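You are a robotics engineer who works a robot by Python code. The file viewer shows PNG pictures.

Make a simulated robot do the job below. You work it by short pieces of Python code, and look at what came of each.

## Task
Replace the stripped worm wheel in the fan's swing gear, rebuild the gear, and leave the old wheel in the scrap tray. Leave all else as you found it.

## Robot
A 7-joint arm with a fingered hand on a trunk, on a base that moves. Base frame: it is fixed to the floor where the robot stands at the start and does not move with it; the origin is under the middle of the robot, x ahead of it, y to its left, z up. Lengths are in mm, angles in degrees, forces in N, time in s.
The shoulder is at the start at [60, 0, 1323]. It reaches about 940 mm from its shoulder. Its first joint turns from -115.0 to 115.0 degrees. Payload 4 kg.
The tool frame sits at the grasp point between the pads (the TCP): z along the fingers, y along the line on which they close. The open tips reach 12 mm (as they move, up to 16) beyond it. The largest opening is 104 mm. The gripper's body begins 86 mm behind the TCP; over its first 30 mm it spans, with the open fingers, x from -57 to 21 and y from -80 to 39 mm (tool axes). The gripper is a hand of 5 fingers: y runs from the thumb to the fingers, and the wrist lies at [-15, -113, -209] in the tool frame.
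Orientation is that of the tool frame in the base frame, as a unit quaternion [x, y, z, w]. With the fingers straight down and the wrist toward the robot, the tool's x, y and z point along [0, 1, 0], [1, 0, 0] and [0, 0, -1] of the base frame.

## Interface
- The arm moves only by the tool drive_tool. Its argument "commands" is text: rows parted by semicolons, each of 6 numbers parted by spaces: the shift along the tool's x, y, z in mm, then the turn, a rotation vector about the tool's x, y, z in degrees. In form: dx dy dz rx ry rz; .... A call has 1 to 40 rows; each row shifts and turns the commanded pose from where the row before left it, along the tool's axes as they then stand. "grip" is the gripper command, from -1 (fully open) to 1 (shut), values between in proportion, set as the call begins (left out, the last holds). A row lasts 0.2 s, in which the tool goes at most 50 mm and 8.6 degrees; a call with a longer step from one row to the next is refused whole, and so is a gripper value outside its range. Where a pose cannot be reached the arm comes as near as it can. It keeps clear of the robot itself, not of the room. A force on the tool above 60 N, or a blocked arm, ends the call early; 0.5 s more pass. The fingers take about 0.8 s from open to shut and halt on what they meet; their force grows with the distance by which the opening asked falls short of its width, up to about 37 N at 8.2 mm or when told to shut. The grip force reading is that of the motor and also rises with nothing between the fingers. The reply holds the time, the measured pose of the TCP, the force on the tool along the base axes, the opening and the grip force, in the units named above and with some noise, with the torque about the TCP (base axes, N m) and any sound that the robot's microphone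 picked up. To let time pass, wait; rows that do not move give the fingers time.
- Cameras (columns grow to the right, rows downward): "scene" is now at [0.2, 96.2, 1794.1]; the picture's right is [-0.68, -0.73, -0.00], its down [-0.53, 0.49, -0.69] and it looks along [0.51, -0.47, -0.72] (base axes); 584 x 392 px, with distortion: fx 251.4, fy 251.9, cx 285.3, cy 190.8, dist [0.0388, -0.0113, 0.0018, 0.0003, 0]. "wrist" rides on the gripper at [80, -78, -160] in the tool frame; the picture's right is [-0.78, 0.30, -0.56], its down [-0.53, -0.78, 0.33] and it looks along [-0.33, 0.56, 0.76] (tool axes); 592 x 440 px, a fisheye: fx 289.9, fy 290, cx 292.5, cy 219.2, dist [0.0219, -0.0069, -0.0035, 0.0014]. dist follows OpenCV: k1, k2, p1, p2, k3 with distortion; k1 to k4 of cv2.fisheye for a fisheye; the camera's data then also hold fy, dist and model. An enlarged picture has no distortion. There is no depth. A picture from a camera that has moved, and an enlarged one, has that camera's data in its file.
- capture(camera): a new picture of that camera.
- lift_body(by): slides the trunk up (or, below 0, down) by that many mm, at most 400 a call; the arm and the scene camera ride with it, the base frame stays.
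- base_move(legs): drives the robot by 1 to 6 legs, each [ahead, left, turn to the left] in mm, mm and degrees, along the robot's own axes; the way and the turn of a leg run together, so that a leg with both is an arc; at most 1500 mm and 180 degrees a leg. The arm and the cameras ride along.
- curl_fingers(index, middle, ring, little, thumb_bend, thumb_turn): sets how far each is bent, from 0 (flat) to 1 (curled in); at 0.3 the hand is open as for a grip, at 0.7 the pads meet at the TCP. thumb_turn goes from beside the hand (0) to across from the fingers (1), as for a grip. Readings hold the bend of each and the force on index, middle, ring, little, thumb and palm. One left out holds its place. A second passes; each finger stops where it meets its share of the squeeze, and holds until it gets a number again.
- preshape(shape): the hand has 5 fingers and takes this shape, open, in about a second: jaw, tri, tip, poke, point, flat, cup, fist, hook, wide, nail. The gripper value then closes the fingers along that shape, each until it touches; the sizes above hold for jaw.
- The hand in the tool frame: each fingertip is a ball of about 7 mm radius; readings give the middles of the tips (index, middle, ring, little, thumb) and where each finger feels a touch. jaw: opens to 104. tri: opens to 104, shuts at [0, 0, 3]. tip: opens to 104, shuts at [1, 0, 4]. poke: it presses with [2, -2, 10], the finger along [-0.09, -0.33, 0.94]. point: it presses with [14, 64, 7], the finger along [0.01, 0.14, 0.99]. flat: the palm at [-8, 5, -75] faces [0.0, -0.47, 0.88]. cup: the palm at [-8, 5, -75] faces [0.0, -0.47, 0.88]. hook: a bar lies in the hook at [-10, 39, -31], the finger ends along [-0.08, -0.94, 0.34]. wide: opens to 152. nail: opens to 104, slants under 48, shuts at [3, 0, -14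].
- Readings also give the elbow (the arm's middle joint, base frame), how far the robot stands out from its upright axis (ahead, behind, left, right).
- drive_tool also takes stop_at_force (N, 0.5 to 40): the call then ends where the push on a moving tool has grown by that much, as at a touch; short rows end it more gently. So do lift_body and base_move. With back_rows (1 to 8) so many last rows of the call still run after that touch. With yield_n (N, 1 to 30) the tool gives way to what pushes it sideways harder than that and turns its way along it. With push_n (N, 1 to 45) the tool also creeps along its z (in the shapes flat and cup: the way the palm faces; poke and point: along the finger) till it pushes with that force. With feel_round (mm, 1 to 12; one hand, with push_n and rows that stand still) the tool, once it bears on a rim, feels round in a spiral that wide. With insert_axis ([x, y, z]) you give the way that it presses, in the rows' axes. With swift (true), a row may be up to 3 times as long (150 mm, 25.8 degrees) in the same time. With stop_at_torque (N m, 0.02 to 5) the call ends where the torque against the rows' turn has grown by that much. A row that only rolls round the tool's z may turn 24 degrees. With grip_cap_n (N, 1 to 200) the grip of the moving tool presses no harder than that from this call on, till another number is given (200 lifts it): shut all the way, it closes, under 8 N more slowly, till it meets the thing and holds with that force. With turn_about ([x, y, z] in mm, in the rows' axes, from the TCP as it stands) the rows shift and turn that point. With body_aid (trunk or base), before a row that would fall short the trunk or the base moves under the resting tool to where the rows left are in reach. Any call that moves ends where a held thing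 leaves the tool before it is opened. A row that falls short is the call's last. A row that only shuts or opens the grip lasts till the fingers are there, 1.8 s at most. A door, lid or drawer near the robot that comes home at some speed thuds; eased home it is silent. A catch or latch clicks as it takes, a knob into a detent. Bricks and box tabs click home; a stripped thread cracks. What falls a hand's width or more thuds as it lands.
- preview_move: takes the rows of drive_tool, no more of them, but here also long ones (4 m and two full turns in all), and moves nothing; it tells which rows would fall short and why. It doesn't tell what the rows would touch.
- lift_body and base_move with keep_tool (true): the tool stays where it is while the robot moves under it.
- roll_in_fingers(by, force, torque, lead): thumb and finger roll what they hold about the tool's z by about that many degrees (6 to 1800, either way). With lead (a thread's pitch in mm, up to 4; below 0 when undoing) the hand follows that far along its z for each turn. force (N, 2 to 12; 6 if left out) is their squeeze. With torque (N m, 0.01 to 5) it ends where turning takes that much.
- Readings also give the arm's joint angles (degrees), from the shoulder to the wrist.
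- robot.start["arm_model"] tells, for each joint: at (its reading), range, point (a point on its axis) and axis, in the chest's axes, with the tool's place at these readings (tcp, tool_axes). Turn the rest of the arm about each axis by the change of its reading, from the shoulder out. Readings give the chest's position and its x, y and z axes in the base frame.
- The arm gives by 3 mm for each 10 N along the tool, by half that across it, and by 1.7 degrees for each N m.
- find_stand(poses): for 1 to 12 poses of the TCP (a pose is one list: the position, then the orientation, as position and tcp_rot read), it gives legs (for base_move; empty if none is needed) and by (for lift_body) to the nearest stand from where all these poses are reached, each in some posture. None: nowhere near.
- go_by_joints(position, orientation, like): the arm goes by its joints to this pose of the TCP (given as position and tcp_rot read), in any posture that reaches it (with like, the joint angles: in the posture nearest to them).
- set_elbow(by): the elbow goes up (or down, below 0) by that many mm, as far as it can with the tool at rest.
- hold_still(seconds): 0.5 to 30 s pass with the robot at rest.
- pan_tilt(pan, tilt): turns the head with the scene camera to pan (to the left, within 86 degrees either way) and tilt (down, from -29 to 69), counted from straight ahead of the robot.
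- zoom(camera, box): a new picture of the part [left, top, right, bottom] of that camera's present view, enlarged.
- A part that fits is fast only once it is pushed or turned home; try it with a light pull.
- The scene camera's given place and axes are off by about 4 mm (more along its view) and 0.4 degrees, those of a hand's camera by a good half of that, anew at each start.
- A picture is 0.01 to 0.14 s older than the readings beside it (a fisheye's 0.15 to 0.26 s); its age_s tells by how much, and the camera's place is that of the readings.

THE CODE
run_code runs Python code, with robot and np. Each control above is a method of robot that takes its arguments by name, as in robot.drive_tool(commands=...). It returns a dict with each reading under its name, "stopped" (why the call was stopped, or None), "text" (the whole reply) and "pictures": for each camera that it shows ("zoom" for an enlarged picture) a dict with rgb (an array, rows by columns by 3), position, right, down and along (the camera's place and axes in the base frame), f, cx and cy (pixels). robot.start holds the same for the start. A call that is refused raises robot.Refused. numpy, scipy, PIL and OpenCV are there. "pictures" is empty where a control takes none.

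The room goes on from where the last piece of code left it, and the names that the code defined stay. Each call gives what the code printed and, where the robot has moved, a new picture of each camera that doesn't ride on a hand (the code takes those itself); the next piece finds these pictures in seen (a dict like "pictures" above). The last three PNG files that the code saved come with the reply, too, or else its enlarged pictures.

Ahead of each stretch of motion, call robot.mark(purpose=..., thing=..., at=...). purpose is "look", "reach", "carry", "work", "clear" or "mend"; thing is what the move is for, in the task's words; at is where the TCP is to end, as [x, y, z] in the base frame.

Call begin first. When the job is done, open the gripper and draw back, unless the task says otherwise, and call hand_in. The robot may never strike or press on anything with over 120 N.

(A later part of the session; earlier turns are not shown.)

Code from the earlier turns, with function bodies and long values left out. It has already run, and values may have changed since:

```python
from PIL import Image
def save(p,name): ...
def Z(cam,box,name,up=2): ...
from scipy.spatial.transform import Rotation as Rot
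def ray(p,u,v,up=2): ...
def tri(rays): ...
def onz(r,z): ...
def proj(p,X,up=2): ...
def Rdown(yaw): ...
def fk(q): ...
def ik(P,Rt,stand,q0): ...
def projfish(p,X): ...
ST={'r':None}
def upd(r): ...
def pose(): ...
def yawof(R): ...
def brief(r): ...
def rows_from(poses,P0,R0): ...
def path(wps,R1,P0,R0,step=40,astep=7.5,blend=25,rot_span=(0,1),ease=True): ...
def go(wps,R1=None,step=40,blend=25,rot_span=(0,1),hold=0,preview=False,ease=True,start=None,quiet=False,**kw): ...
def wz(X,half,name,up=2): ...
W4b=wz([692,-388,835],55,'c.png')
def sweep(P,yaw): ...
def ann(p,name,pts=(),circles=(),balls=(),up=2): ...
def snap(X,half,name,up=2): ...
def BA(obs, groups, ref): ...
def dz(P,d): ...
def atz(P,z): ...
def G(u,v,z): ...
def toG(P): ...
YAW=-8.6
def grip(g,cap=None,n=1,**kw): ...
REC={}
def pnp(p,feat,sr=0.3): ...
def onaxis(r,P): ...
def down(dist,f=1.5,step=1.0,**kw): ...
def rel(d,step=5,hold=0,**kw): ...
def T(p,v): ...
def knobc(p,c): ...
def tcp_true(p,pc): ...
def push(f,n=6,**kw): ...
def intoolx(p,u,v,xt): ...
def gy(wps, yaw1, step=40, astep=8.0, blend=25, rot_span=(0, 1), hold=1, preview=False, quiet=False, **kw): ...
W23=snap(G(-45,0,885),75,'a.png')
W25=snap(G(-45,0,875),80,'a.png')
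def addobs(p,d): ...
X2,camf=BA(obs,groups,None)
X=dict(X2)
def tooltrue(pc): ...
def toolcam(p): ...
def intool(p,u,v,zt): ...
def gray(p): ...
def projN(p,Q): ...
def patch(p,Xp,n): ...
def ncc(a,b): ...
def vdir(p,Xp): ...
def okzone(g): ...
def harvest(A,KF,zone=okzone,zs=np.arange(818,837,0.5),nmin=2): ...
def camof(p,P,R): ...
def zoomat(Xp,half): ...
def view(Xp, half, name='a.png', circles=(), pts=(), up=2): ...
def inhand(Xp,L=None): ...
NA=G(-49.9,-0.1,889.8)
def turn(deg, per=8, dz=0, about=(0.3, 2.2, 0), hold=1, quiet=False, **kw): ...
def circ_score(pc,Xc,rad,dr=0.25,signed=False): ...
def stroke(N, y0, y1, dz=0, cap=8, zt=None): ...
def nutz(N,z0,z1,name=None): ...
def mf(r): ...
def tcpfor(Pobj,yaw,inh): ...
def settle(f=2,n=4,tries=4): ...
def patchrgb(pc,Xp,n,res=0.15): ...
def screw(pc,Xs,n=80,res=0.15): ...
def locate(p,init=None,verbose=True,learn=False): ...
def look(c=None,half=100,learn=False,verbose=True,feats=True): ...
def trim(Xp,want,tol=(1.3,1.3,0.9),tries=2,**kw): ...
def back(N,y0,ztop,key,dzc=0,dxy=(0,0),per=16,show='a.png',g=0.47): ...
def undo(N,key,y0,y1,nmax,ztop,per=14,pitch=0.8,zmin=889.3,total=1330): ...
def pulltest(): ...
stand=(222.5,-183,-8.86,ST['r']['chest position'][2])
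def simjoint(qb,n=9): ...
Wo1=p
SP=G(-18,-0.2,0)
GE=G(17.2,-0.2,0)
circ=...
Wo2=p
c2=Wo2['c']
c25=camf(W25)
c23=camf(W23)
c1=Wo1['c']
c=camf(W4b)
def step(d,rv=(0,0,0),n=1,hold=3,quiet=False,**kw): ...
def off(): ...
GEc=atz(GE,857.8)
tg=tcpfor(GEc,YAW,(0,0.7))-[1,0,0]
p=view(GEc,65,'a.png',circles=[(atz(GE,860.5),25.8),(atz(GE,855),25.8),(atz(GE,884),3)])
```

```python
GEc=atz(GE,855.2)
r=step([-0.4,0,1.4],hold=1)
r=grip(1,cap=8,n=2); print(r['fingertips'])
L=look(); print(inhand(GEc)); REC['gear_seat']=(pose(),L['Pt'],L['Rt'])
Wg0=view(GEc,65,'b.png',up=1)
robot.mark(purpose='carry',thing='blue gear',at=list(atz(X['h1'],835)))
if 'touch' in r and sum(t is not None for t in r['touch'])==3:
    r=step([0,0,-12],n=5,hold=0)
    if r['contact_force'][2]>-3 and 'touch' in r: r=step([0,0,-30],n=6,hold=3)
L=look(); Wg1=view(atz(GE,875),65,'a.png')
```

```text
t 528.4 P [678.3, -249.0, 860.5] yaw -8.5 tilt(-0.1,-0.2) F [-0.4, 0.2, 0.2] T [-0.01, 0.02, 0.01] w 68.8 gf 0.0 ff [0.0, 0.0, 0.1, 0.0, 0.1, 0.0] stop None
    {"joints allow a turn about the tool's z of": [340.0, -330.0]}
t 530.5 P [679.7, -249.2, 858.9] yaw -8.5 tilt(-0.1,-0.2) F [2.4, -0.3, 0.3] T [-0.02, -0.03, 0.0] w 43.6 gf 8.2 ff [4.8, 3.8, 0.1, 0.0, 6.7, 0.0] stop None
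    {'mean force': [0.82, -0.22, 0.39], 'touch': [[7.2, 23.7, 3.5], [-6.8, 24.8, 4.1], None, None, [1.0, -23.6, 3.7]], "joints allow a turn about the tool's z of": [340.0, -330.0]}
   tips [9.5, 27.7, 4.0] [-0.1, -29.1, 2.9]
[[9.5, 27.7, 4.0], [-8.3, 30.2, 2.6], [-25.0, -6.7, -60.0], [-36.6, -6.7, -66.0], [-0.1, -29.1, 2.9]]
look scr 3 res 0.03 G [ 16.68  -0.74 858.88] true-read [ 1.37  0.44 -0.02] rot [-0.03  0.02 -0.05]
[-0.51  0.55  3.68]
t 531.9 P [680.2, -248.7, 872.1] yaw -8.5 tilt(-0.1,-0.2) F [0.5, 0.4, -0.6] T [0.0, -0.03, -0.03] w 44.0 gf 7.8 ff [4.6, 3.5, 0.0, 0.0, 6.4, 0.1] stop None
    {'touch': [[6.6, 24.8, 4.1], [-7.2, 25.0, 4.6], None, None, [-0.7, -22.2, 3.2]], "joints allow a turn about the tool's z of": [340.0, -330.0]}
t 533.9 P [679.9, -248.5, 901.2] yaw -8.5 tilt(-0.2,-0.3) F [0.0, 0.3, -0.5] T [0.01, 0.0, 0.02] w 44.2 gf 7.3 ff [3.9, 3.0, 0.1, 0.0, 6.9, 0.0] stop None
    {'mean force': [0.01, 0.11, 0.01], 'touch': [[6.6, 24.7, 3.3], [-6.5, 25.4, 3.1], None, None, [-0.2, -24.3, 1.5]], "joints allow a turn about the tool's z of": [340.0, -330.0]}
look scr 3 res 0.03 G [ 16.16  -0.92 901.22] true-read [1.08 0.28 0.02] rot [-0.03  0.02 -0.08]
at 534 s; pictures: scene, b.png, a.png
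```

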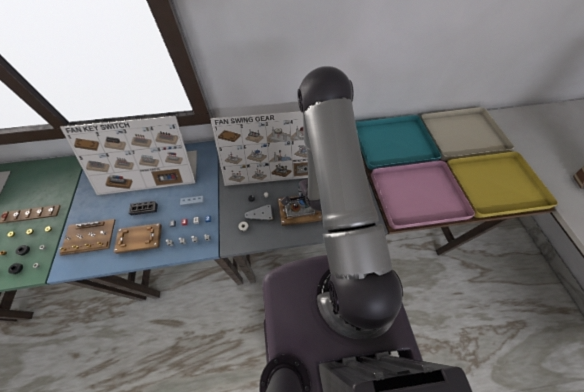

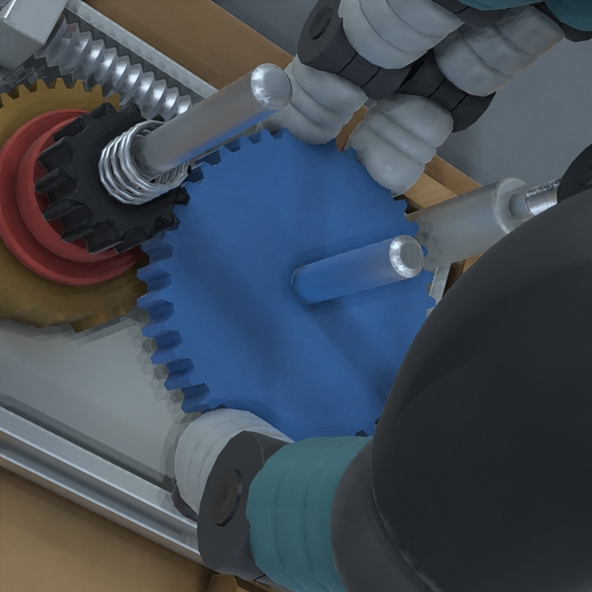

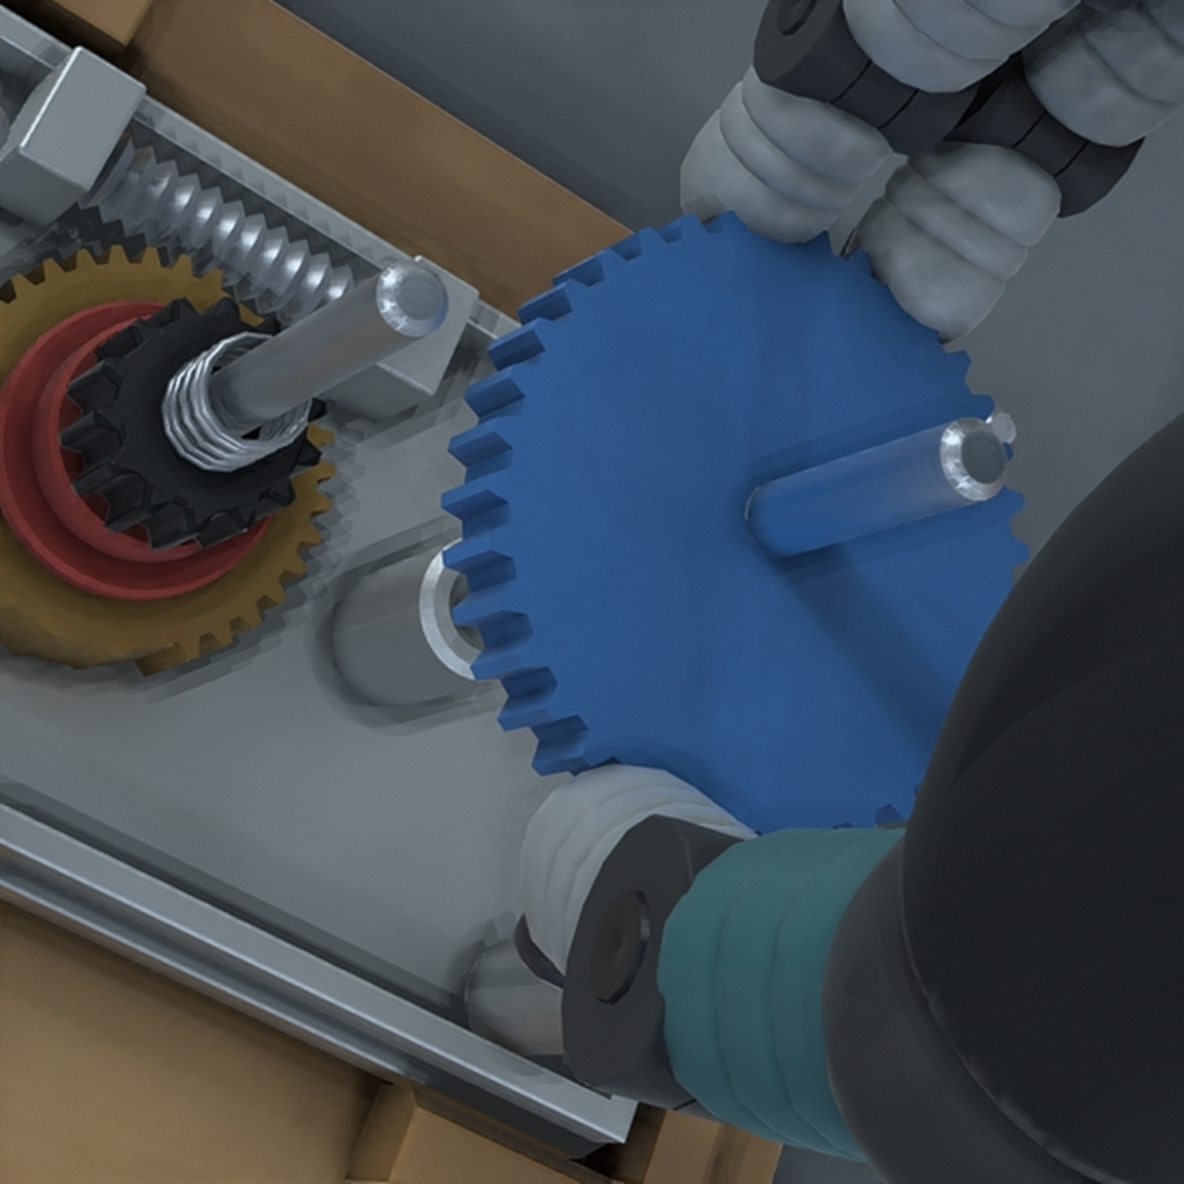

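```python
for p,top,base,up in ((Wg0,(406,257),(304,284),1),(Wg1,(975,460),(773,521),2)):
    t=toolcam(p); print(onz(ray(t,*top,up=up),-25.5),onz(ray(t,*base,up=up),0.7))
c=Wg1['c']
ann(c,'a.png',circles=[(atz(GE,z),7) for z in (828,844,848)]+[(atz(SP,841),20.3),(atz(SP,845),13.3),(atz(SP,850),10.3),(atz(SP,860.5),11),(atz(SP,851),11)])
print(ST['r']['joint angles'])
for yw in (-70,-98,50,81):
    q,e,el=ik(atz(X['h2'],840),Rdown(yw),stand,np.array(ST['r']['joint angles'])); print(yw,q.round(0),e)
```

```text
[ -0.5   -0.74 -25.5 ] [-0.03  0.21  0.7 ]
[ -0.92  -0.27 -25.5 ] [-0.6   0.06  0.7 ]
[-2.6, 66.9, -4.3, 118.6, -3.8, -42.6, 5.5]
-70 [  9.  77.   4.  92.  68. -35. -19.] 0.0015279997448291332
-98 [ 23.  84.  28.  82.  83. -61. -27.] 0.001171786764104034
50 [  3.  91. -39.  75. -77. -70.  33.] 0.001068217338834415
81 [  1.  98. -51.  60. -86. -85.  24.] 0.0012109435229788917
at 534 s; pictures: a.png
```

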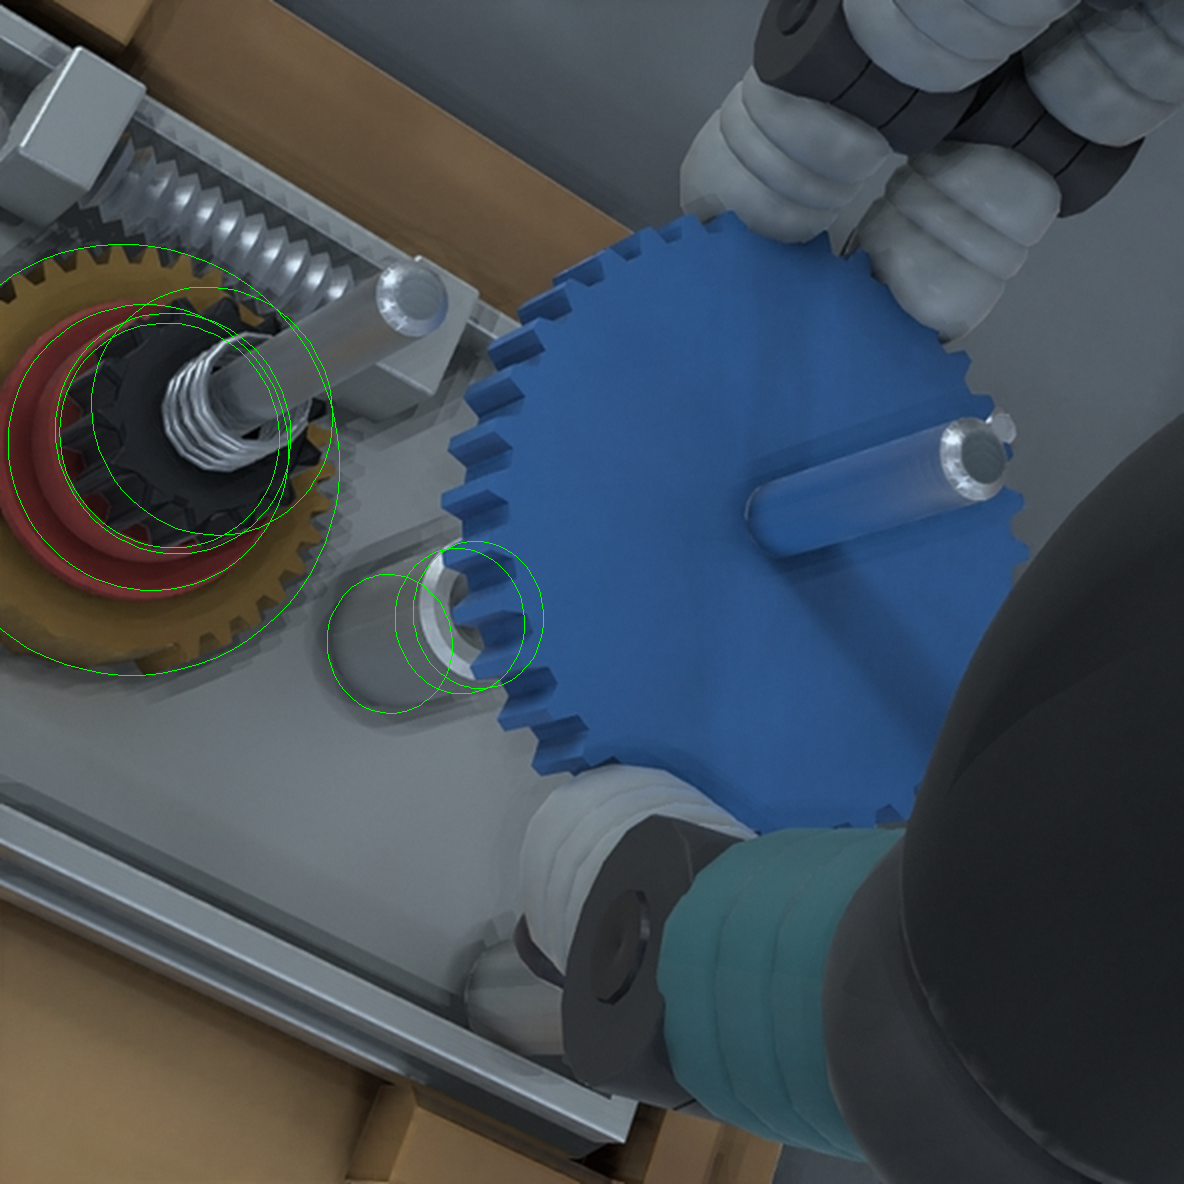

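```python
H1=X['h1'].copy(); H2=X['h2'].copy()
robot.mark(purpose='carry',thing='blue gear',at=list(atz(H2,838)))
P,R=pose(); tg=tcpfor(H2,-85,(-0.6,0.3))
r=gy([atz(P,935),atz(tg,935),atz(tg,885)],-85,blend=25,rot_span=(0.15,0.85),hold=3); print(r['joint angles'])
L=look(); print(inhand(H2))
p=view(atz(H2,845),80,'a.png',circles=[(H1,4),(H2,4)])
Z('scene',[305,160,365,200],'b.png',up=1)
```

```text
t 538.2 P [728.3, -394.2, 885.8] yaw -85.1 tilt(0.0,0.0) F [0.7, 0.0, 0.0] T [0.01, 0.03, 0.01] w 42.3 gf 8.1 ff [3.7, 3.2, 0.0, 0.0, 6.7, 0.1] stop None
    {'mean force': [0.01, -0.19, -0.61], 'touch': [[7.9, 23.1, 3.9], [-7.3, 25.2, 3.6], None, None, [-0.2, -23.9, 4.1]], "joints allow a turn about the tool's z of": [130.0, 0.0]}
[-39.4, 96.0, -56.6, 91.8, 69.4, 24.4, 42.5]
look scr 2 res 0.01 G [152.3   66.31 885.27] true-read [-1.04  1.36 -0.53] rot [ 0.   -0.    0.09]
[ 0.78  1.87 57.39]
at 538 s; pictures: scene, a.png, b.png
```

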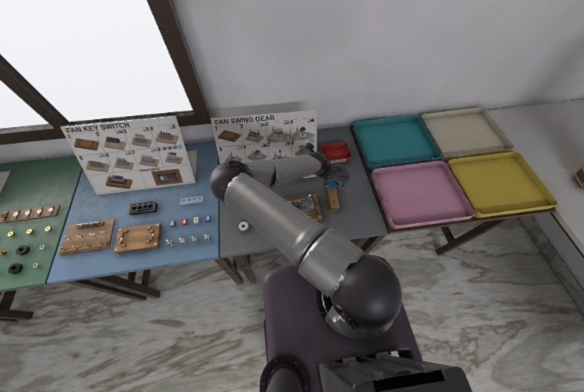

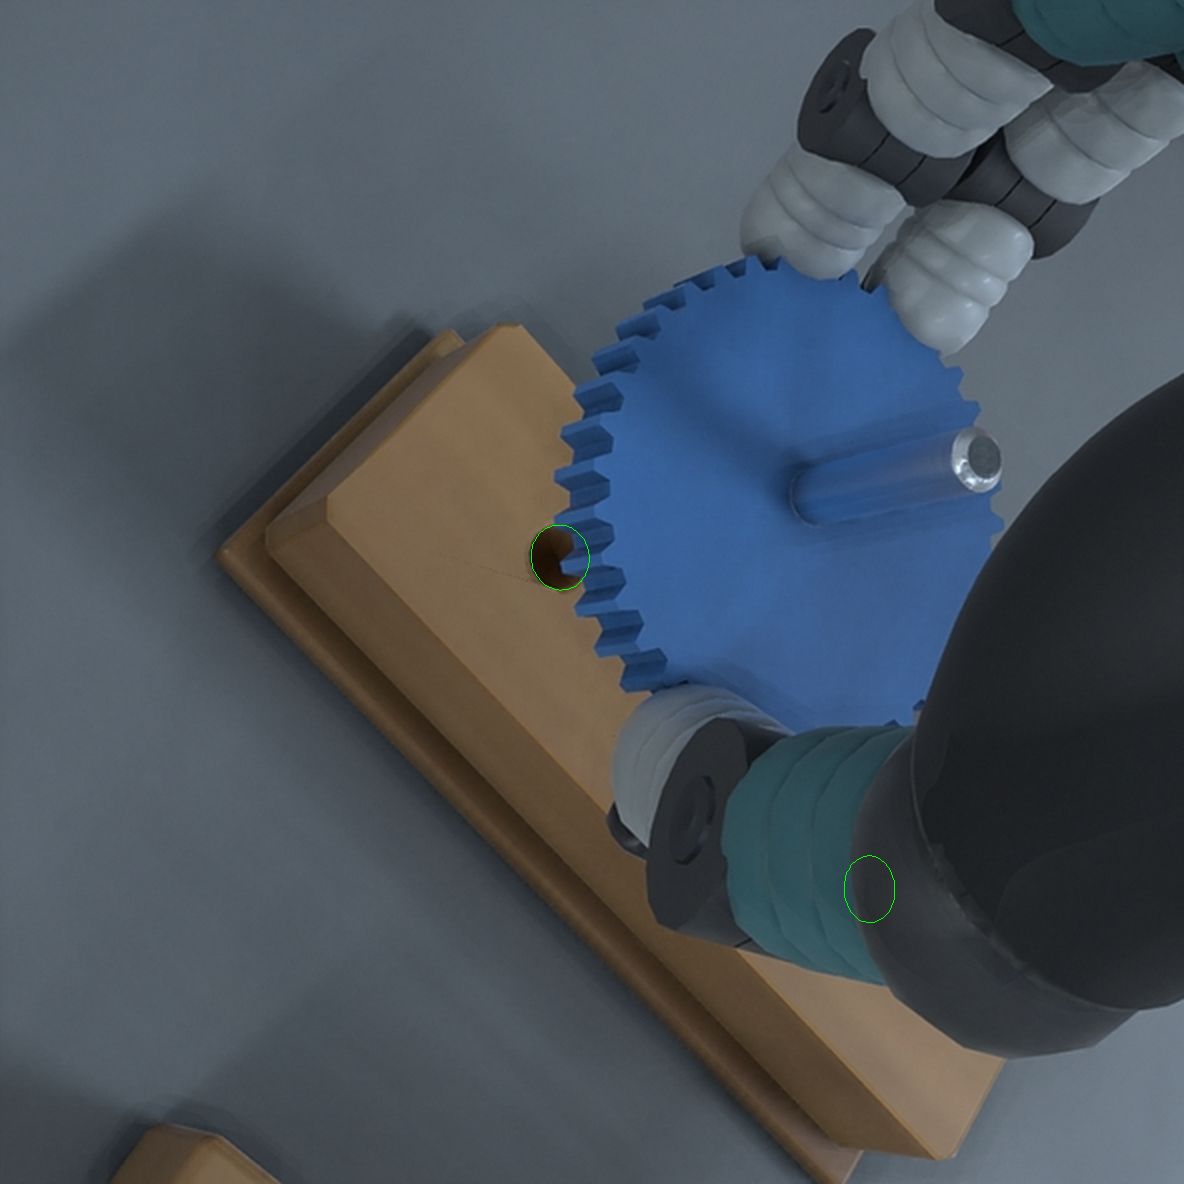

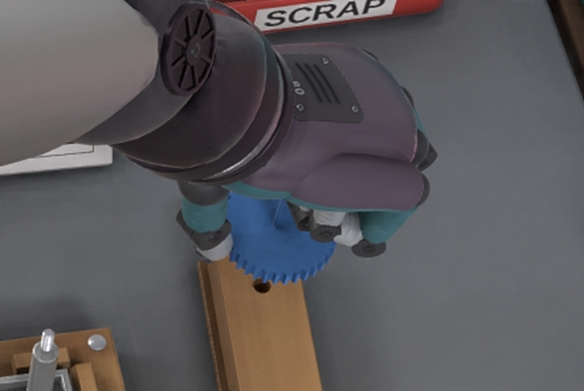

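```python
t=toolcam(p); top=onz(ray(t,976,459),-25.5); base=onz(ray(t,812,493),0.7); print(top,base)
TIPg=base+(base-top)*0.9; print('tip',TIPg)
e=inhand(H2); r=step([e[0]-TIPg[0],e[1]-TIPg[1],e[2]-33],n=3)
L=look(); e=inhand(H2); print(e)
if np.hypot(e[0]-TIPg[0],e[1]-TIPg[1])>0.9:
    r=step([e[0]-TIPg[0],e[1]-TIPg[1],1]); L=look(); print(inhand(H2))
r=down(30,f=2.2,step=1.5)
r=upd(robot.hold_still(seconds=0.5)); L=look(); print(inhand(H2))
p=view(atz(H2,840),70,'a.png',up=1)
```

```text
[ -1.93  -1.26 -25.5 ] [-0.61 -0.04  0.7 ]
tip [ 0.58  1.06 24.28]
t 539.5 P [729.0, -394.8, 860.9] yaw -85.1 tilt(0.0,0.0) F [-0.8, 0.3, -1.1] T [-0.01, -0.01, 0.01] w 42.3 gf 7.9 ff [3.3, 3.3, 0.0, 0.0, 6.7, 0.1] stop None
    {'mean force': [0.48, -0.01, -0.54], 'touch': [[5.4, 24.7, 3.7], [-8.5, 24.2, 4.3], None, None, [1.1, -23.5, 3.9]], "joints allow a turn about the tool's z of": [130.0, 0.0]}
look scr 1 res 0.0 G [153.21  67.48 861.16] true-read [-0.72  0.89  0.26] rot [0.01 0.   0.01]
[-0.14  0.71 33.28]
t 544.0 P [728.8, -393.6, 836.9] yaw -85.1 tilt(0.0,0.0) F [-0.1, -0.5, 0.2] T [-0.02, 0.0, 0.04] w 43.7 gf 7.7 ff [4.3, 3.7, 0.1, 0.0, 7.4, 0.0] stop stopped in row 20: the force on the tool changed by as much as was asked; the commanded pose now lies on the row's line, as far along as the tool got
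    {'touch': [[6.6, 23.1, 3.4], [-7.3, 24.8, 3.6], None, None, [-0.4, -22.6, 1.9]], "joints allow a turn about the tool's z of": [130.0, 0.0], 'stopped in row 20': "the force on the tool changed by as much as was asked; the commanded pose now lies on the row's line, as far along as the tool got"}
look scr 1 res 0.0 G [152.42  67.53 837.15] true-read [-0.36  0.47  0.15] rot [0. 0. 0.]
[-0.37  1.47  9.27]
at 544 s; pictures: scene, a.png
```

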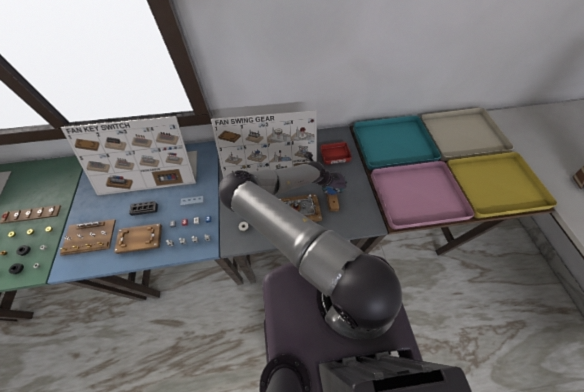

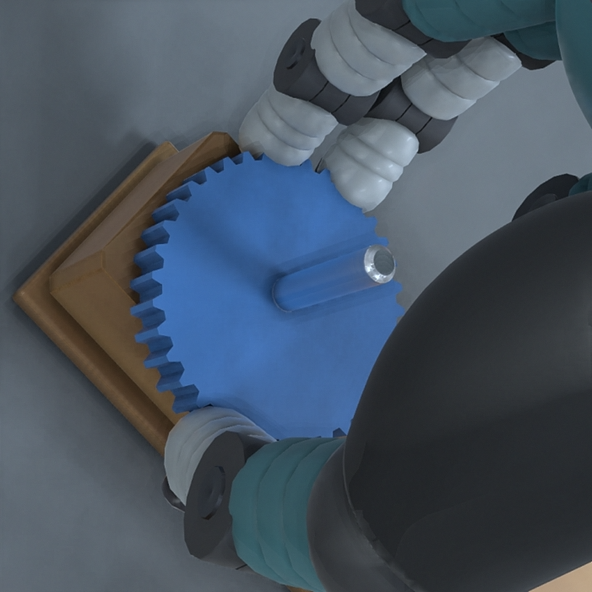

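```python
REC['gear_park']=(pose(),L['Pt'],L['Rt'])
robot.mark(purpose='clear',thing='blue gear',at=list(pose()[0]+[0,0,110]))
r=grip(-0.15)
P,R=pose(); r=gy([atz(P,960)],-85,hold=0); print(r['joint angles'])
stand=(222.5,-183,-8.86,r['chest position'][2])
tg=G(-18,-2,950); qb,e,el=ik(tg,Rdown(YAW),stand,np.array([10,60,15,120,15,-42,-20.])); print(qb); simjoint(qb,7)
p=view(atz(H2,840),50,'a.png',up=1)
```

```text
t 546.0 P [728.8, -393.6, 836.8] yaw -85.1 tilt(0.0,0.0) F [0.6, 0.1, -1.0] T [0.0, -0.02, 0.01] w 59.5 gf 0.0 ff [0.0, 0.0, 0.0, 0.0, 0.0, 0.1] stop None
    {'mean force': [-0.13, -0.01, 0.24], "joints allow a turn about the tool's z of": [130.0, 0.0]}
   tips [9.0, 37.8, 4.0] [-0.1, -38.2, 2.9]
t 547.5 P [727.6, -393.3, 957.8] yaw -85.1 tilt(0.0,0.0) F [0.5, 0.7, 0.1] T [-0.02, 0.0, -0.01] w 59.5 gf 0.0 ff [0.1, 0.0, 0.1, 0.0, 0.1, 0.0] stop None
    {"joints allow a turn about the tool's z of": [140.0, -10.0]}
[-41.0, 87.6, -60.3, 98.0, 66.3, 27.1, 38.7]
[ 10.58  60.51  15.06 122.8   13.   -40.56 -20.45]
[153.  67. 958.] [ 0. -0. -1.]
[176.   1. 916.] [-0.18  0.02 -0.98]
[166. -49. 886.] [-0.31  0.04 -0.95]
[133. -74. 870.] [-0.37  0.05 -0.93]
[ 86. -72. 871.] [-0.34  0.04 -0.94]
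[ 33. -46. 896.] [-0.22  0.02 -0.98]
[-19.  -3. 948.] [ 0. -0. -1.]
at 547 s; pictures: scene, a.png
```

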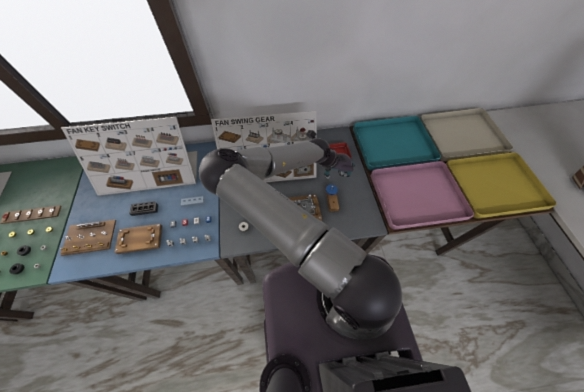

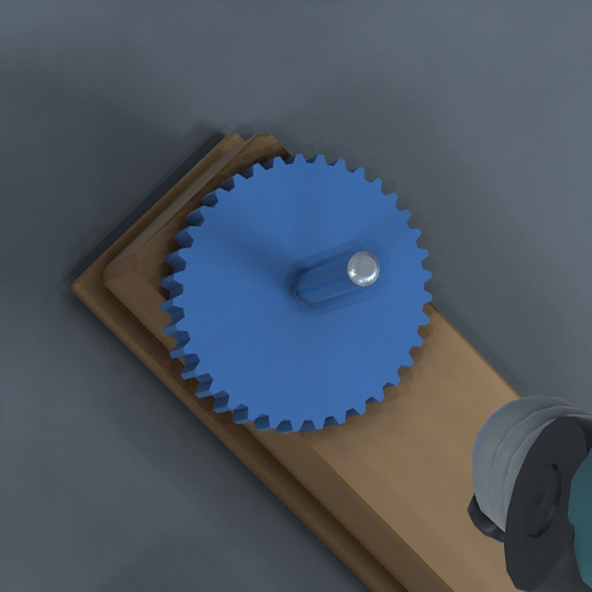

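```python
def jpath(qb,n=21):
    qa=np.array(ST['r']['joint angles']); Rb=Rot.from_euler('z',stand[2],degrees=True).as_matrix(); p0=Rb@fk(qa)[0]
    return np.array([toG(Rb@fk(qa+(np.array(qb)-qa)*t)[0]-p0+pose()[0]) for t in np.linspace(0,1,n)])
tg=G(-18,-2,965); qb,e,el=ik(tg,Rdown(YAW),stand,np.array([-32,65,-30,122,-14,-42,42.])); pp=jpath(qb); print(qb,pp[::3].round(0))
if pp[:,2].min()>918:
    robot.mark(purpose='reach',thing='spindle with pinion',at=list(G(-18,-2,860)))
    r=upd(robot.go_by_joints(position=list(tg),orientation=list(Rdown(YAW).as_quat()),like=list(qb))); brief(r); print(r['joint angles']); ST['yaw_now']=YAW
    r=gy([G(-18,-2,915)],YAW,grip=0.3,hold=3); print(r['fingertips'])
    L=look(); print(inhand(atz(SP,856)))
    p=view(atz(SP,860),45,'a.png',circles=[(atz(SP,860.5),11),(atz(SP,851),11),(atz(SP,848),10.8),(atz(SP,845),14),(atz(SP,841),20.3)]); Wsp=p
```

```text
[-33.84  62.46 -29.12 124.15 -15.24 -39.54  42.09] [[153.  67. 958.]
 [172.  46. 965.]
 [176.  33. 969.]
 [164.  28. 969.]
 [136.  26. 965.]
 [ 90.  22. 961.]
 [ 29.  11. 959.]]
t 550.1 P [685.0, -214.3, 965.4] yaw -8.6 tilt(-0.1,-0.2) F [0.3, 0.2, -0.9] T [0.0, -0.02, -0.01] w 59.5 gf 0.1 ff [0.0, 0.1, 0.0, 0.1, 0.1, 0.0] stop None
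[-31.7, 60.9, -27.0, 124.4, -13.7, -38.6, 38.3]
t 551.7 P [686.3, -211.9, 915.2] yaw -8.5 tilt(-0.1,0.2) F [-0.6, 1.2, 0.3] T [0.03, 0.02, -0.02] w 36.3 gf 0.1 ff [0.0, 0.0, 0.0, 0.0, 0.0, 0.0] stop None
    {'mean force': [0.24, -0.29, -0.23], "joints allow a turn about the tool's z of": [210.0, -340.0]}
[[9.6, 24.1, 4.0], [-8.4, 24.4, 3.6], [-25.0, -6.9, -54.7], [-35.7, -9.0, -62.2], [0.3, -24.9, 3.2]]
look scr 3 res 0.03 G [-20.71   0.42 914.55] true-read [ 1.47 -0.06 -0.65] rot [-0.04 -0.04 -0.07]
[-2.92 -0.56 58.54]
at 552 s; pictures: scene, a.png
```

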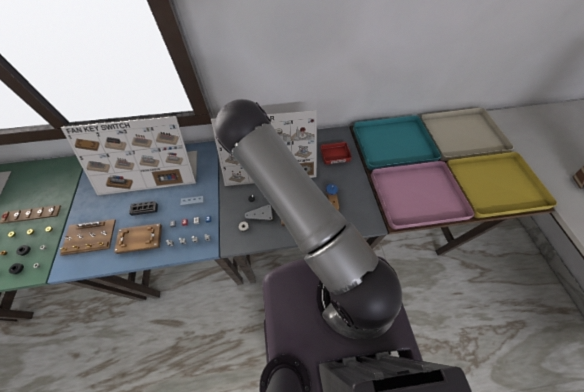

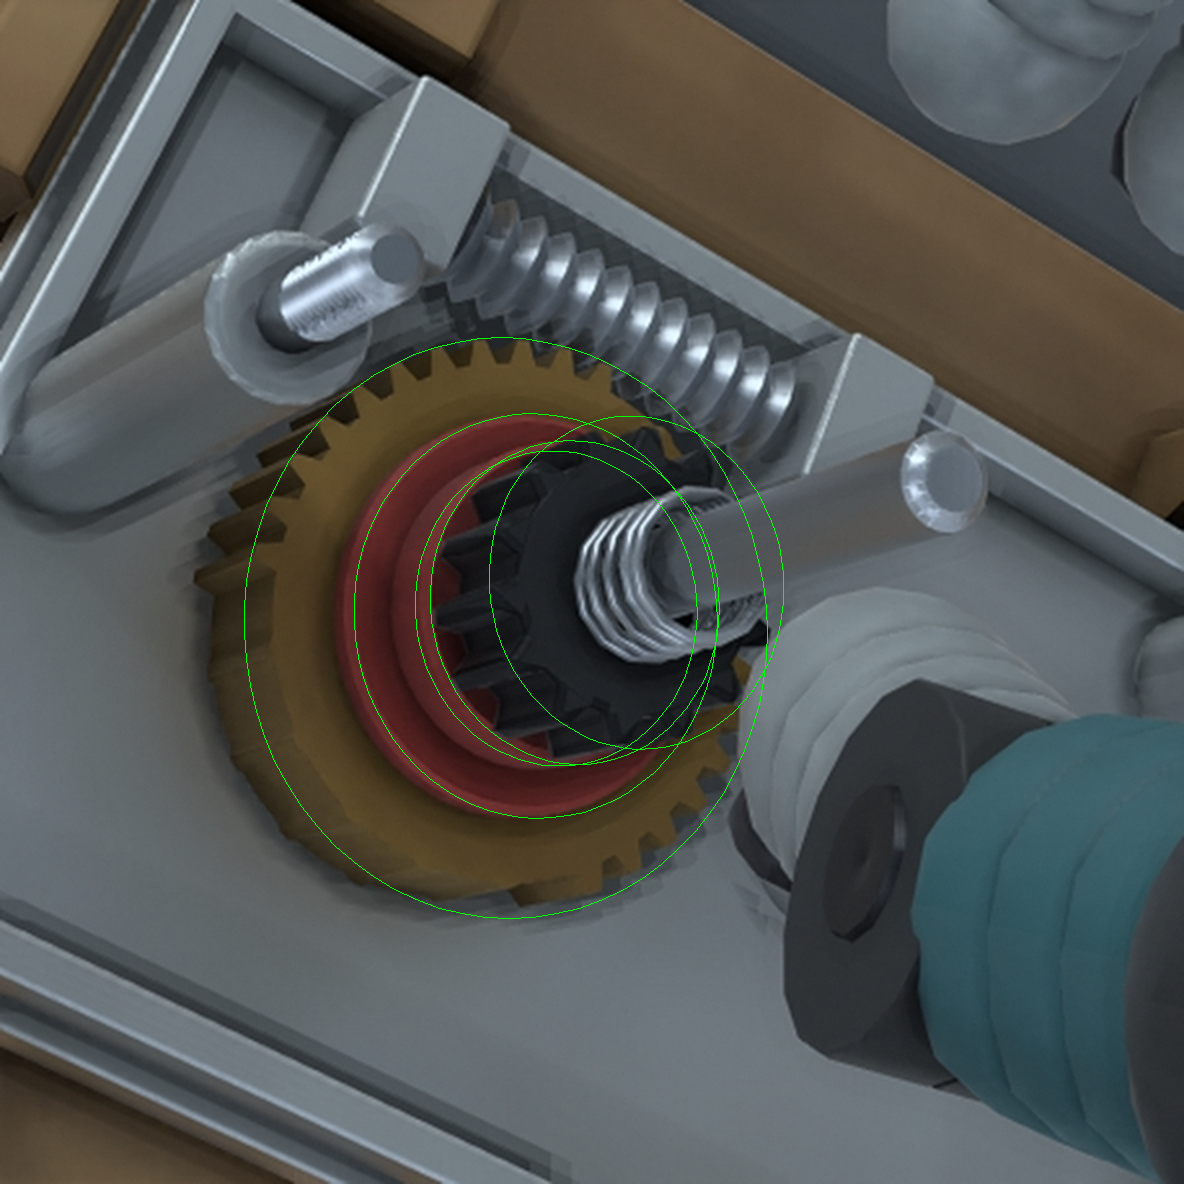

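```python
SPc=atz(SP,856.3)
e=inhand(SPc)-[0.3,2.0,3.5]
r=step([e[0],e[1],12],n=1,hold=0,quiet=True)
r=step([0,0,e[2]-22],n=3)
L=look(); print(inhand(SPc))
r=step(inhand(SPc)-[0.3,2.0,3.5],n=2)
L=look(); print(inhand(SPc))
r=grip(1,cap=8,n=2); print(r['fingertips'])
L=look(); print(inhand(SPc)); REC['sp_seat']=(pose(),L['Pt'],L['Rt'])
Ws0=view(atz(SP,872),50,'a.png')
```

```text
t 553.8 P [682.8, -217.2, 869.6] yaw -8.5 tilt(-0.1,0.2) F [0.6, -0.2, -0.1] T [-0.01, 0.01, -0.01] w 36.7 gf 0.0 ff [0.0, 0.0, 0.1, 0.0, 0.1, 0.0] stop None
    {'mean force': [0.47, -0.25, -0.15], "joints allow a turn about the tool's z of": [210.0, -340.0]}
look scr 3 res 0.02 G [-15.77  -2.66 869.45] true-read [ 1.19  0.81 -0.15] rot [-0.03 -0.01 -0.09]
[ 2.18  2.48 13.15]
t 554.9 P [684.3, -216.0, 860.6] yaw -8.5 tilt(-0.1,0.2) F [0.1, 0.4, 0.4] T [0.02, -0.02, 0.01] w 36.7 gf 0.1 ff [0.1, 0.1, 0.0, 0.0, 0.0, 0.0] stop None
    {'mean force': [0.04, 0.06, 0.05], "joints allow a turn about the tool's z of": [210.0, -340.0]}
look scr 3 res 0.04 G [-17.32  -2.49 859.34] true-read [ 0.09  1.12 -1.26] rot [-0.04 -0.04 -0.08]
[0.67 2.29 3.04]
t 556.9 P [685.9, -215.6, 860.4] yaw -8.5 tilt(0.3,0.2) F [2.5, 0.1, 0.3] T [0.01, -0.03, 0.01] w 14.1 gf 7.9 ff [3.9, 5.2, 0.0, 0.0, 5.2, 0.0] stop None
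    {'mean force': [1.4, -0.4, 0.37], 'touch': [[5.6, 7.7, 3.9], [-5.1, 9.3, 5.5], None, None, [-0.7, -8.6, 2.1]], "joints allow a turn about the tool's z of": [210.0, -340.0]}
   tips [9.1, 11.6, 3.7] [0.3, -14.7, 2.1]
[[9.1, 11.6, 3.7], [-8.2, 13.9, 4.0], [-24.5, -7.1, -62.3], [-36.1, -7.2, -67.8], [0.3, -14.7, 2.1]]
look scr 3 res 0.02 G [-17.35  -0.91 859.6 ] true-read [ 0.05  0.52 -0.8 ] rot [-0.06  0.03 -0.07]
[0.64 0.7  3.31]
at 557 s; pictures: scene, a.png
```

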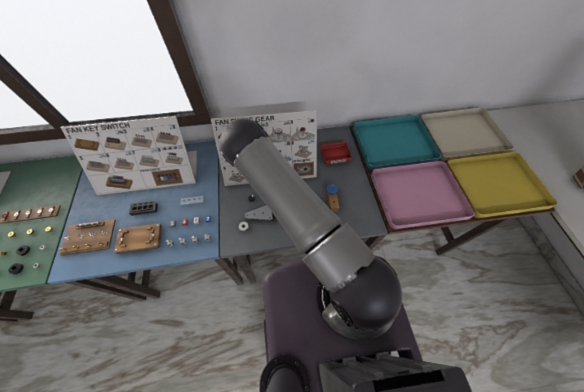

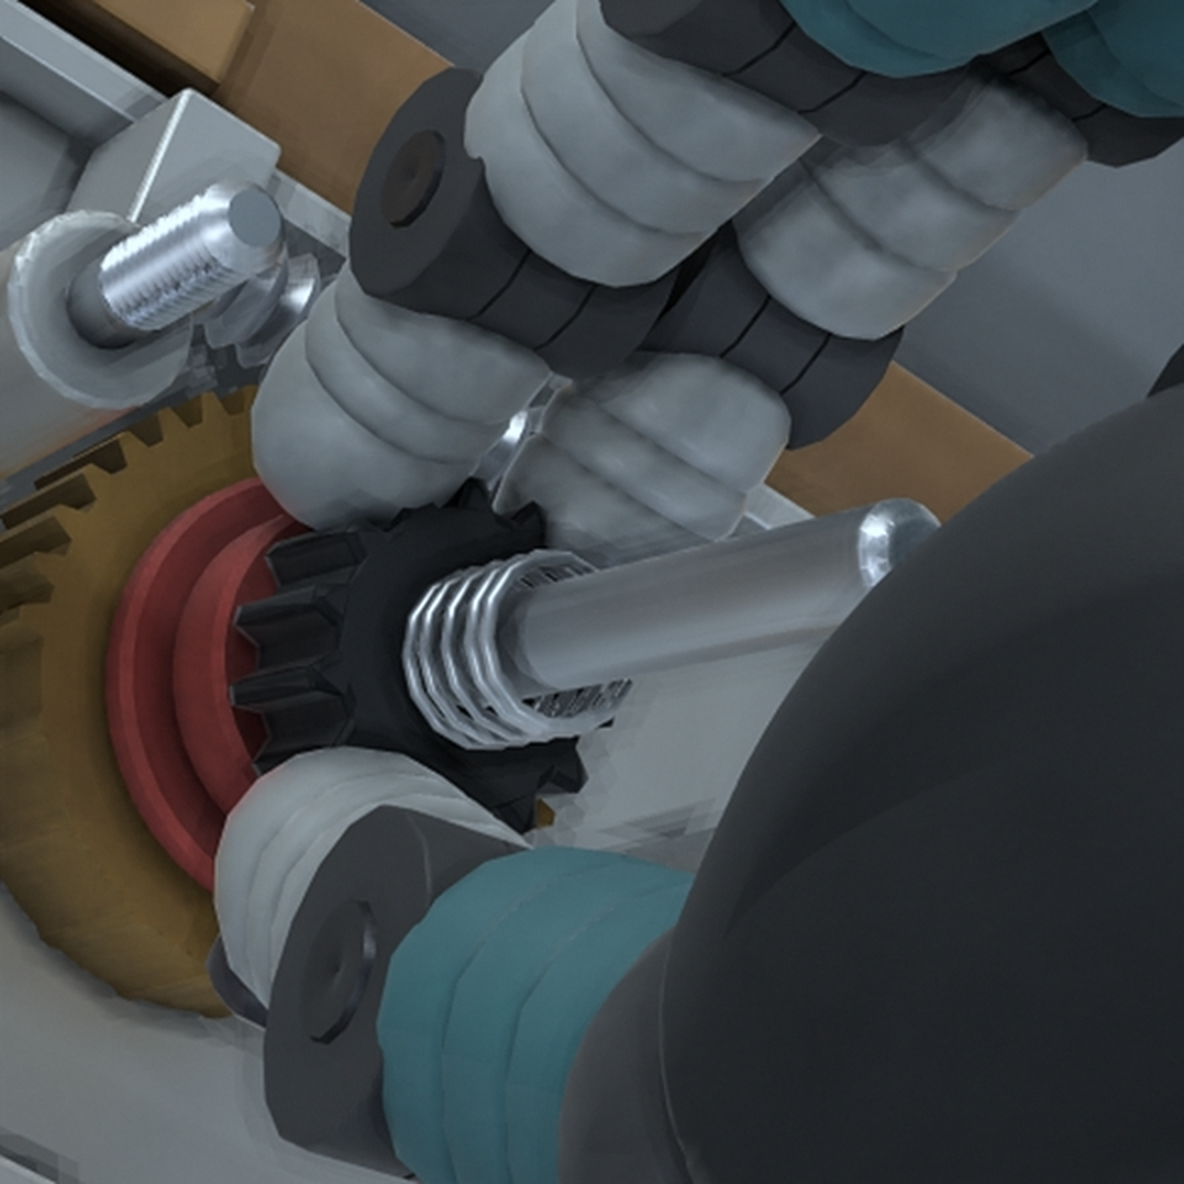

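```python
robot.mark(purpose='carry',thing='spindle with pinion',at=list(atz(H1,838)))
r=step([0,0.7,-10],n=5,hold=0)
if r['contact_force'][2]>-3 and 'touch' in r: r=step([0,0,-36],n=8,hold=3)
L=look(); Ws1=view(atz(SP,880),65,'a.png')
```

```text
t 558.6 P [685.1, -213.4, 870.2] yaw -8.5 tilt(0.3,0.2) F [2.4, 0.2, -1.6] T [-0.04, -0.05, 0.03] w 9.5 gf 8.0 ff [1.6, 4.3, 0.0, 0.0, 2.6, 0.0] stop None
    {'touch': [[4.2, 6.9, 10.2], [-4.0, 10.5, 11.3], None, None, [-1.0, -4.3, 1.2]], "joints allow a turn about the tool's z of": [210.0, -340.0]}
t 561.1 P [683.4, -214.8, 906.6] yaw -8.5 tilt(0.1,0.2) F [0.6, 0.2, 0.6] T [-0.03, 0.0, 0.0] w 4.5 gf 8.0 ff [1.1, 6.1, 0.1, 0.0, 6.0, 0.0] stop None
    {'mean force': [-0.13, -0.2, -0.35], 'touch': [[3.2, 2.2, 3.1], [-5.7, 6.3, 5.3], None, None, [-1.0, -3.3, 2.1]], "joints allow a turn about the tool's z of": [210.0, -340.0]}
look scr 3 res 0.02 G [-17.69  -2.01 904.87] true-read [ 1.52  0.21 -1.73] rot [-0.07  0.04 -0.04]
at 561 s; pictures: scene, a.png
```

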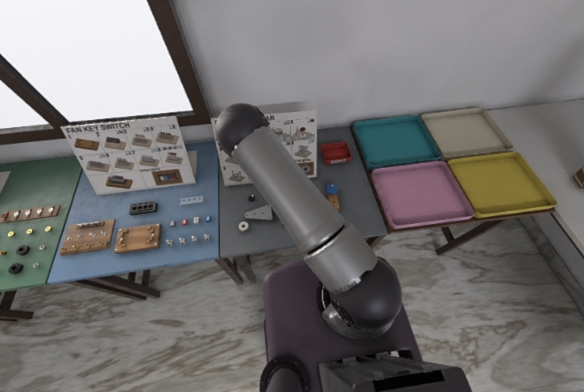

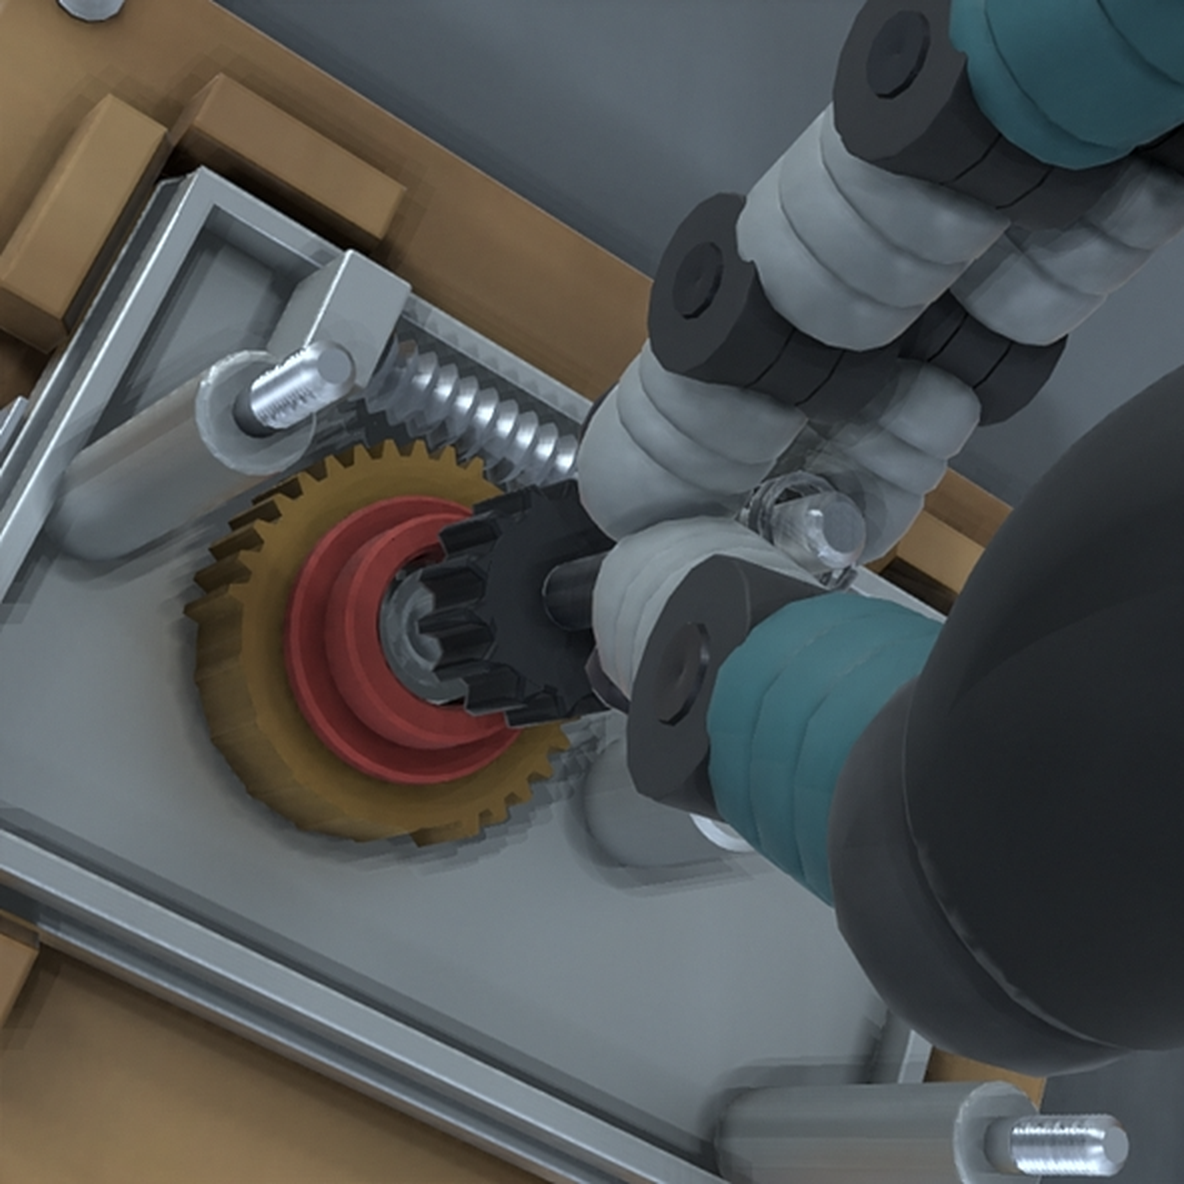

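```python
import inspect
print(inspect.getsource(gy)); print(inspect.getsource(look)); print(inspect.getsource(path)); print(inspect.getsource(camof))
p=robot.capture(camera='wrist')['pictures']['wrist']
Image.fromarray(p['rgb']).resize((1184,880),Image.LANCZOS).save('a.png')
L=look()
pz=view(G(-18,-0.2,890),60,'b.png',up=2)
print(pz['rgb'].shape)
brief(ST['r'])
```

```text
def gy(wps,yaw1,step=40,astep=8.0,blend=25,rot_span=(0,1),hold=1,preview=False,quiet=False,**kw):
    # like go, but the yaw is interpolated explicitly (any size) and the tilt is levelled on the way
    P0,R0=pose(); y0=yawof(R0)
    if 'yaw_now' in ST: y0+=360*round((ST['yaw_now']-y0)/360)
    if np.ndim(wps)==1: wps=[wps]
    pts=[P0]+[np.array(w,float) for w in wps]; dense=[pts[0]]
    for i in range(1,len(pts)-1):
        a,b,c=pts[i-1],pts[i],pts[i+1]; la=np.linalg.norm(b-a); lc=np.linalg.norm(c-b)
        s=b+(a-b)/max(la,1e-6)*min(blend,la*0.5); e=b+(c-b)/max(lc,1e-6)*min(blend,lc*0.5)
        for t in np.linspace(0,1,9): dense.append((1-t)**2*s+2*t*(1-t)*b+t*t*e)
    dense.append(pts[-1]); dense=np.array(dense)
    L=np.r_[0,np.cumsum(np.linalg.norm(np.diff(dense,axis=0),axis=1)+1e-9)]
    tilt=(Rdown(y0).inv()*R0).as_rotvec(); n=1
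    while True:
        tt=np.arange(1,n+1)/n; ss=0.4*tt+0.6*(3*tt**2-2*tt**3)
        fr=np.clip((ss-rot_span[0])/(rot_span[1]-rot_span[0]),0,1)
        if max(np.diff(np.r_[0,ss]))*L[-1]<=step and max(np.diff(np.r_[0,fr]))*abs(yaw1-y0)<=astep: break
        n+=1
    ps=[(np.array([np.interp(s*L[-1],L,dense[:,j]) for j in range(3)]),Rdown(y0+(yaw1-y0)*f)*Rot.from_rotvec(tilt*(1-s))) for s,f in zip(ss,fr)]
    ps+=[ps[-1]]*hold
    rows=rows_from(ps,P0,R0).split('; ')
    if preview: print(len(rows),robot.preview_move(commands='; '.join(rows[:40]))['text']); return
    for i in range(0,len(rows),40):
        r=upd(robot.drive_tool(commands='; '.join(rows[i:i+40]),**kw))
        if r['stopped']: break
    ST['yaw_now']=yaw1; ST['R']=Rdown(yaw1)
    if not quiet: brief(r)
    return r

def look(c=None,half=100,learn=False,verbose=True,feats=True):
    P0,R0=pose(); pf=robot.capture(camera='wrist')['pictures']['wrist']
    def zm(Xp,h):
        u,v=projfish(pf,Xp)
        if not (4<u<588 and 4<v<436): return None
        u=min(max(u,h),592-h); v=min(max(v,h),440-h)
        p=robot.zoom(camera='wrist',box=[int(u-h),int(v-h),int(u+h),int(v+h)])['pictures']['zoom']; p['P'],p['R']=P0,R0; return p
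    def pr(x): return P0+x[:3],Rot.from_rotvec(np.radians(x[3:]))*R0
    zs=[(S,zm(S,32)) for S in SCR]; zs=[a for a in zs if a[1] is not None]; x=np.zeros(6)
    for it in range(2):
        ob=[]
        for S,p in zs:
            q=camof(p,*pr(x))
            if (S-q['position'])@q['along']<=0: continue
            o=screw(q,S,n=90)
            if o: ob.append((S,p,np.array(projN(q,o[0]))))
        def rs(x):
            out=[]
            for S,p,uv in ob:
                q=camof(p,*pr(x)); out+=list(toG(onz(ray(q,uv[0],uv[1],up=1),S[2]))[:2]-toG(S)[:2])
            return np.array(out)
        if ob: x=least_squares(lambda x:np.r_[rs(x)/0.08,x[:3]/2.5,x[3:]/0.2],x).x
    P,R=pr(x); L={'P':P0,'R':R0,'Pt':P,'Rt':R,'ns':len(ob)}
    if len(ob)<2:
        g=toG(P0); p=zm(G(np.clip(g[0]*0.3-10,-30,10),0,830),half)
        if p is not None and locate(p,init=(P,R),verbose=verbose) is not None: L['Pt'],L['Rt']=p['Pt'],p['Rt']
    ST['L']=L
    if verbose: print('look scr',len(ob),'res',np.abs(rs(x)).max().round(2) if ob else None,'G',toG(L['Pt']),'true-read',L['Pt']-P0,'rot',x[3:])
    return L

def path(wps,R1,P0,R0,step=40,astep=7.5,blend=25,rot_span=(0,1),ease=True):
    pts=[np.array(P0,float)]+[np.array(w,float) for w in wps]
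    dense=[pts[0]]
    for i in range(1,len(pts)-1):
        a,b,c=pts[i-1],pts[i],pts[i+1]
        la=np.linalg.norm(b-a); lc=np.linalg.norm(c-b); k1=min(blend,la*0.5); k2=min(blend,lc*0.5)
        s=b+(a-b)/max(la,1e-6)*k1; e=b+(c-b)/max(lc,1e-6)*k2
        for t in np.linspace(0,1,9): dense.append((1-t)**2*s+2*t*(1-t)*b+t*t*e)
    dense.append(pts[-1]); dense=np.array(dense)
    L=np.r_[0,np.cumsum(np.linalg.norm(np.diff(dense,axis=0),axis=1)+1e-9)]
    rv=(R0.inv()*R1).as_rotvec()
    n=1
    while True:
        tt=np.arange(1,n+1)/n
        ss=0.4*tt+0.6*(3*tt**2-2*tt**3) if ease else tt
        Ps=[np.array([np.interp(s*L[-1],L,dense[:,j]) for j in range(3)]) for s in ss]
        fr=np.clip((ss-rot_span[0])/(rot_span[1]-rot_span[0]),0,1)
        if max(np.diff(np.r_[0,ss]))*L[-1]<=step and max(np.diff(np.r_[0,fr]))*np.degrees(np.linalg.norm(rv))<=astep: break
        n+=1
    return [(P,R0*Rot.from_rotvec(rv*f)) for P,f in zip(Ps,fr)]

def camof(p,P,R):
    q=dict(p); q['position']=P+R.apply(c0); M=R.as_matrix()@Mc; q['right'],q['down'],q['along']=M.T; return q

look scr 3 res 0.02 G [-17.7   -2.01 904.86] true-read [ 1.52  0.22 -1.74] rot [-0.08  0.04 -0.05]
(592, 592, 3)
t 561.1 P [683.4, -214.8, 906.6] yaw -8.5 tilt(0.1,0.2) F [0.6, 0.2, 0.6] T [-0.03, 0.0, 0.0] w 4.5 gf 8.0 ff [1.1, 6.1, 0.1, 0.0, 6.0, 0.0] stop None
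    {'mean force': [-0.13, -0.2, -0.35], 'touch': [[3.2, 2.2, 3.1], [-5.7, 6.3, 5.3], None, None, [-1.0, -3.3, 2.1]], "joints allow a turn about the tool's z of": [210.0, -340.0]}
at 561 s; pictures: a.png, b.png
```

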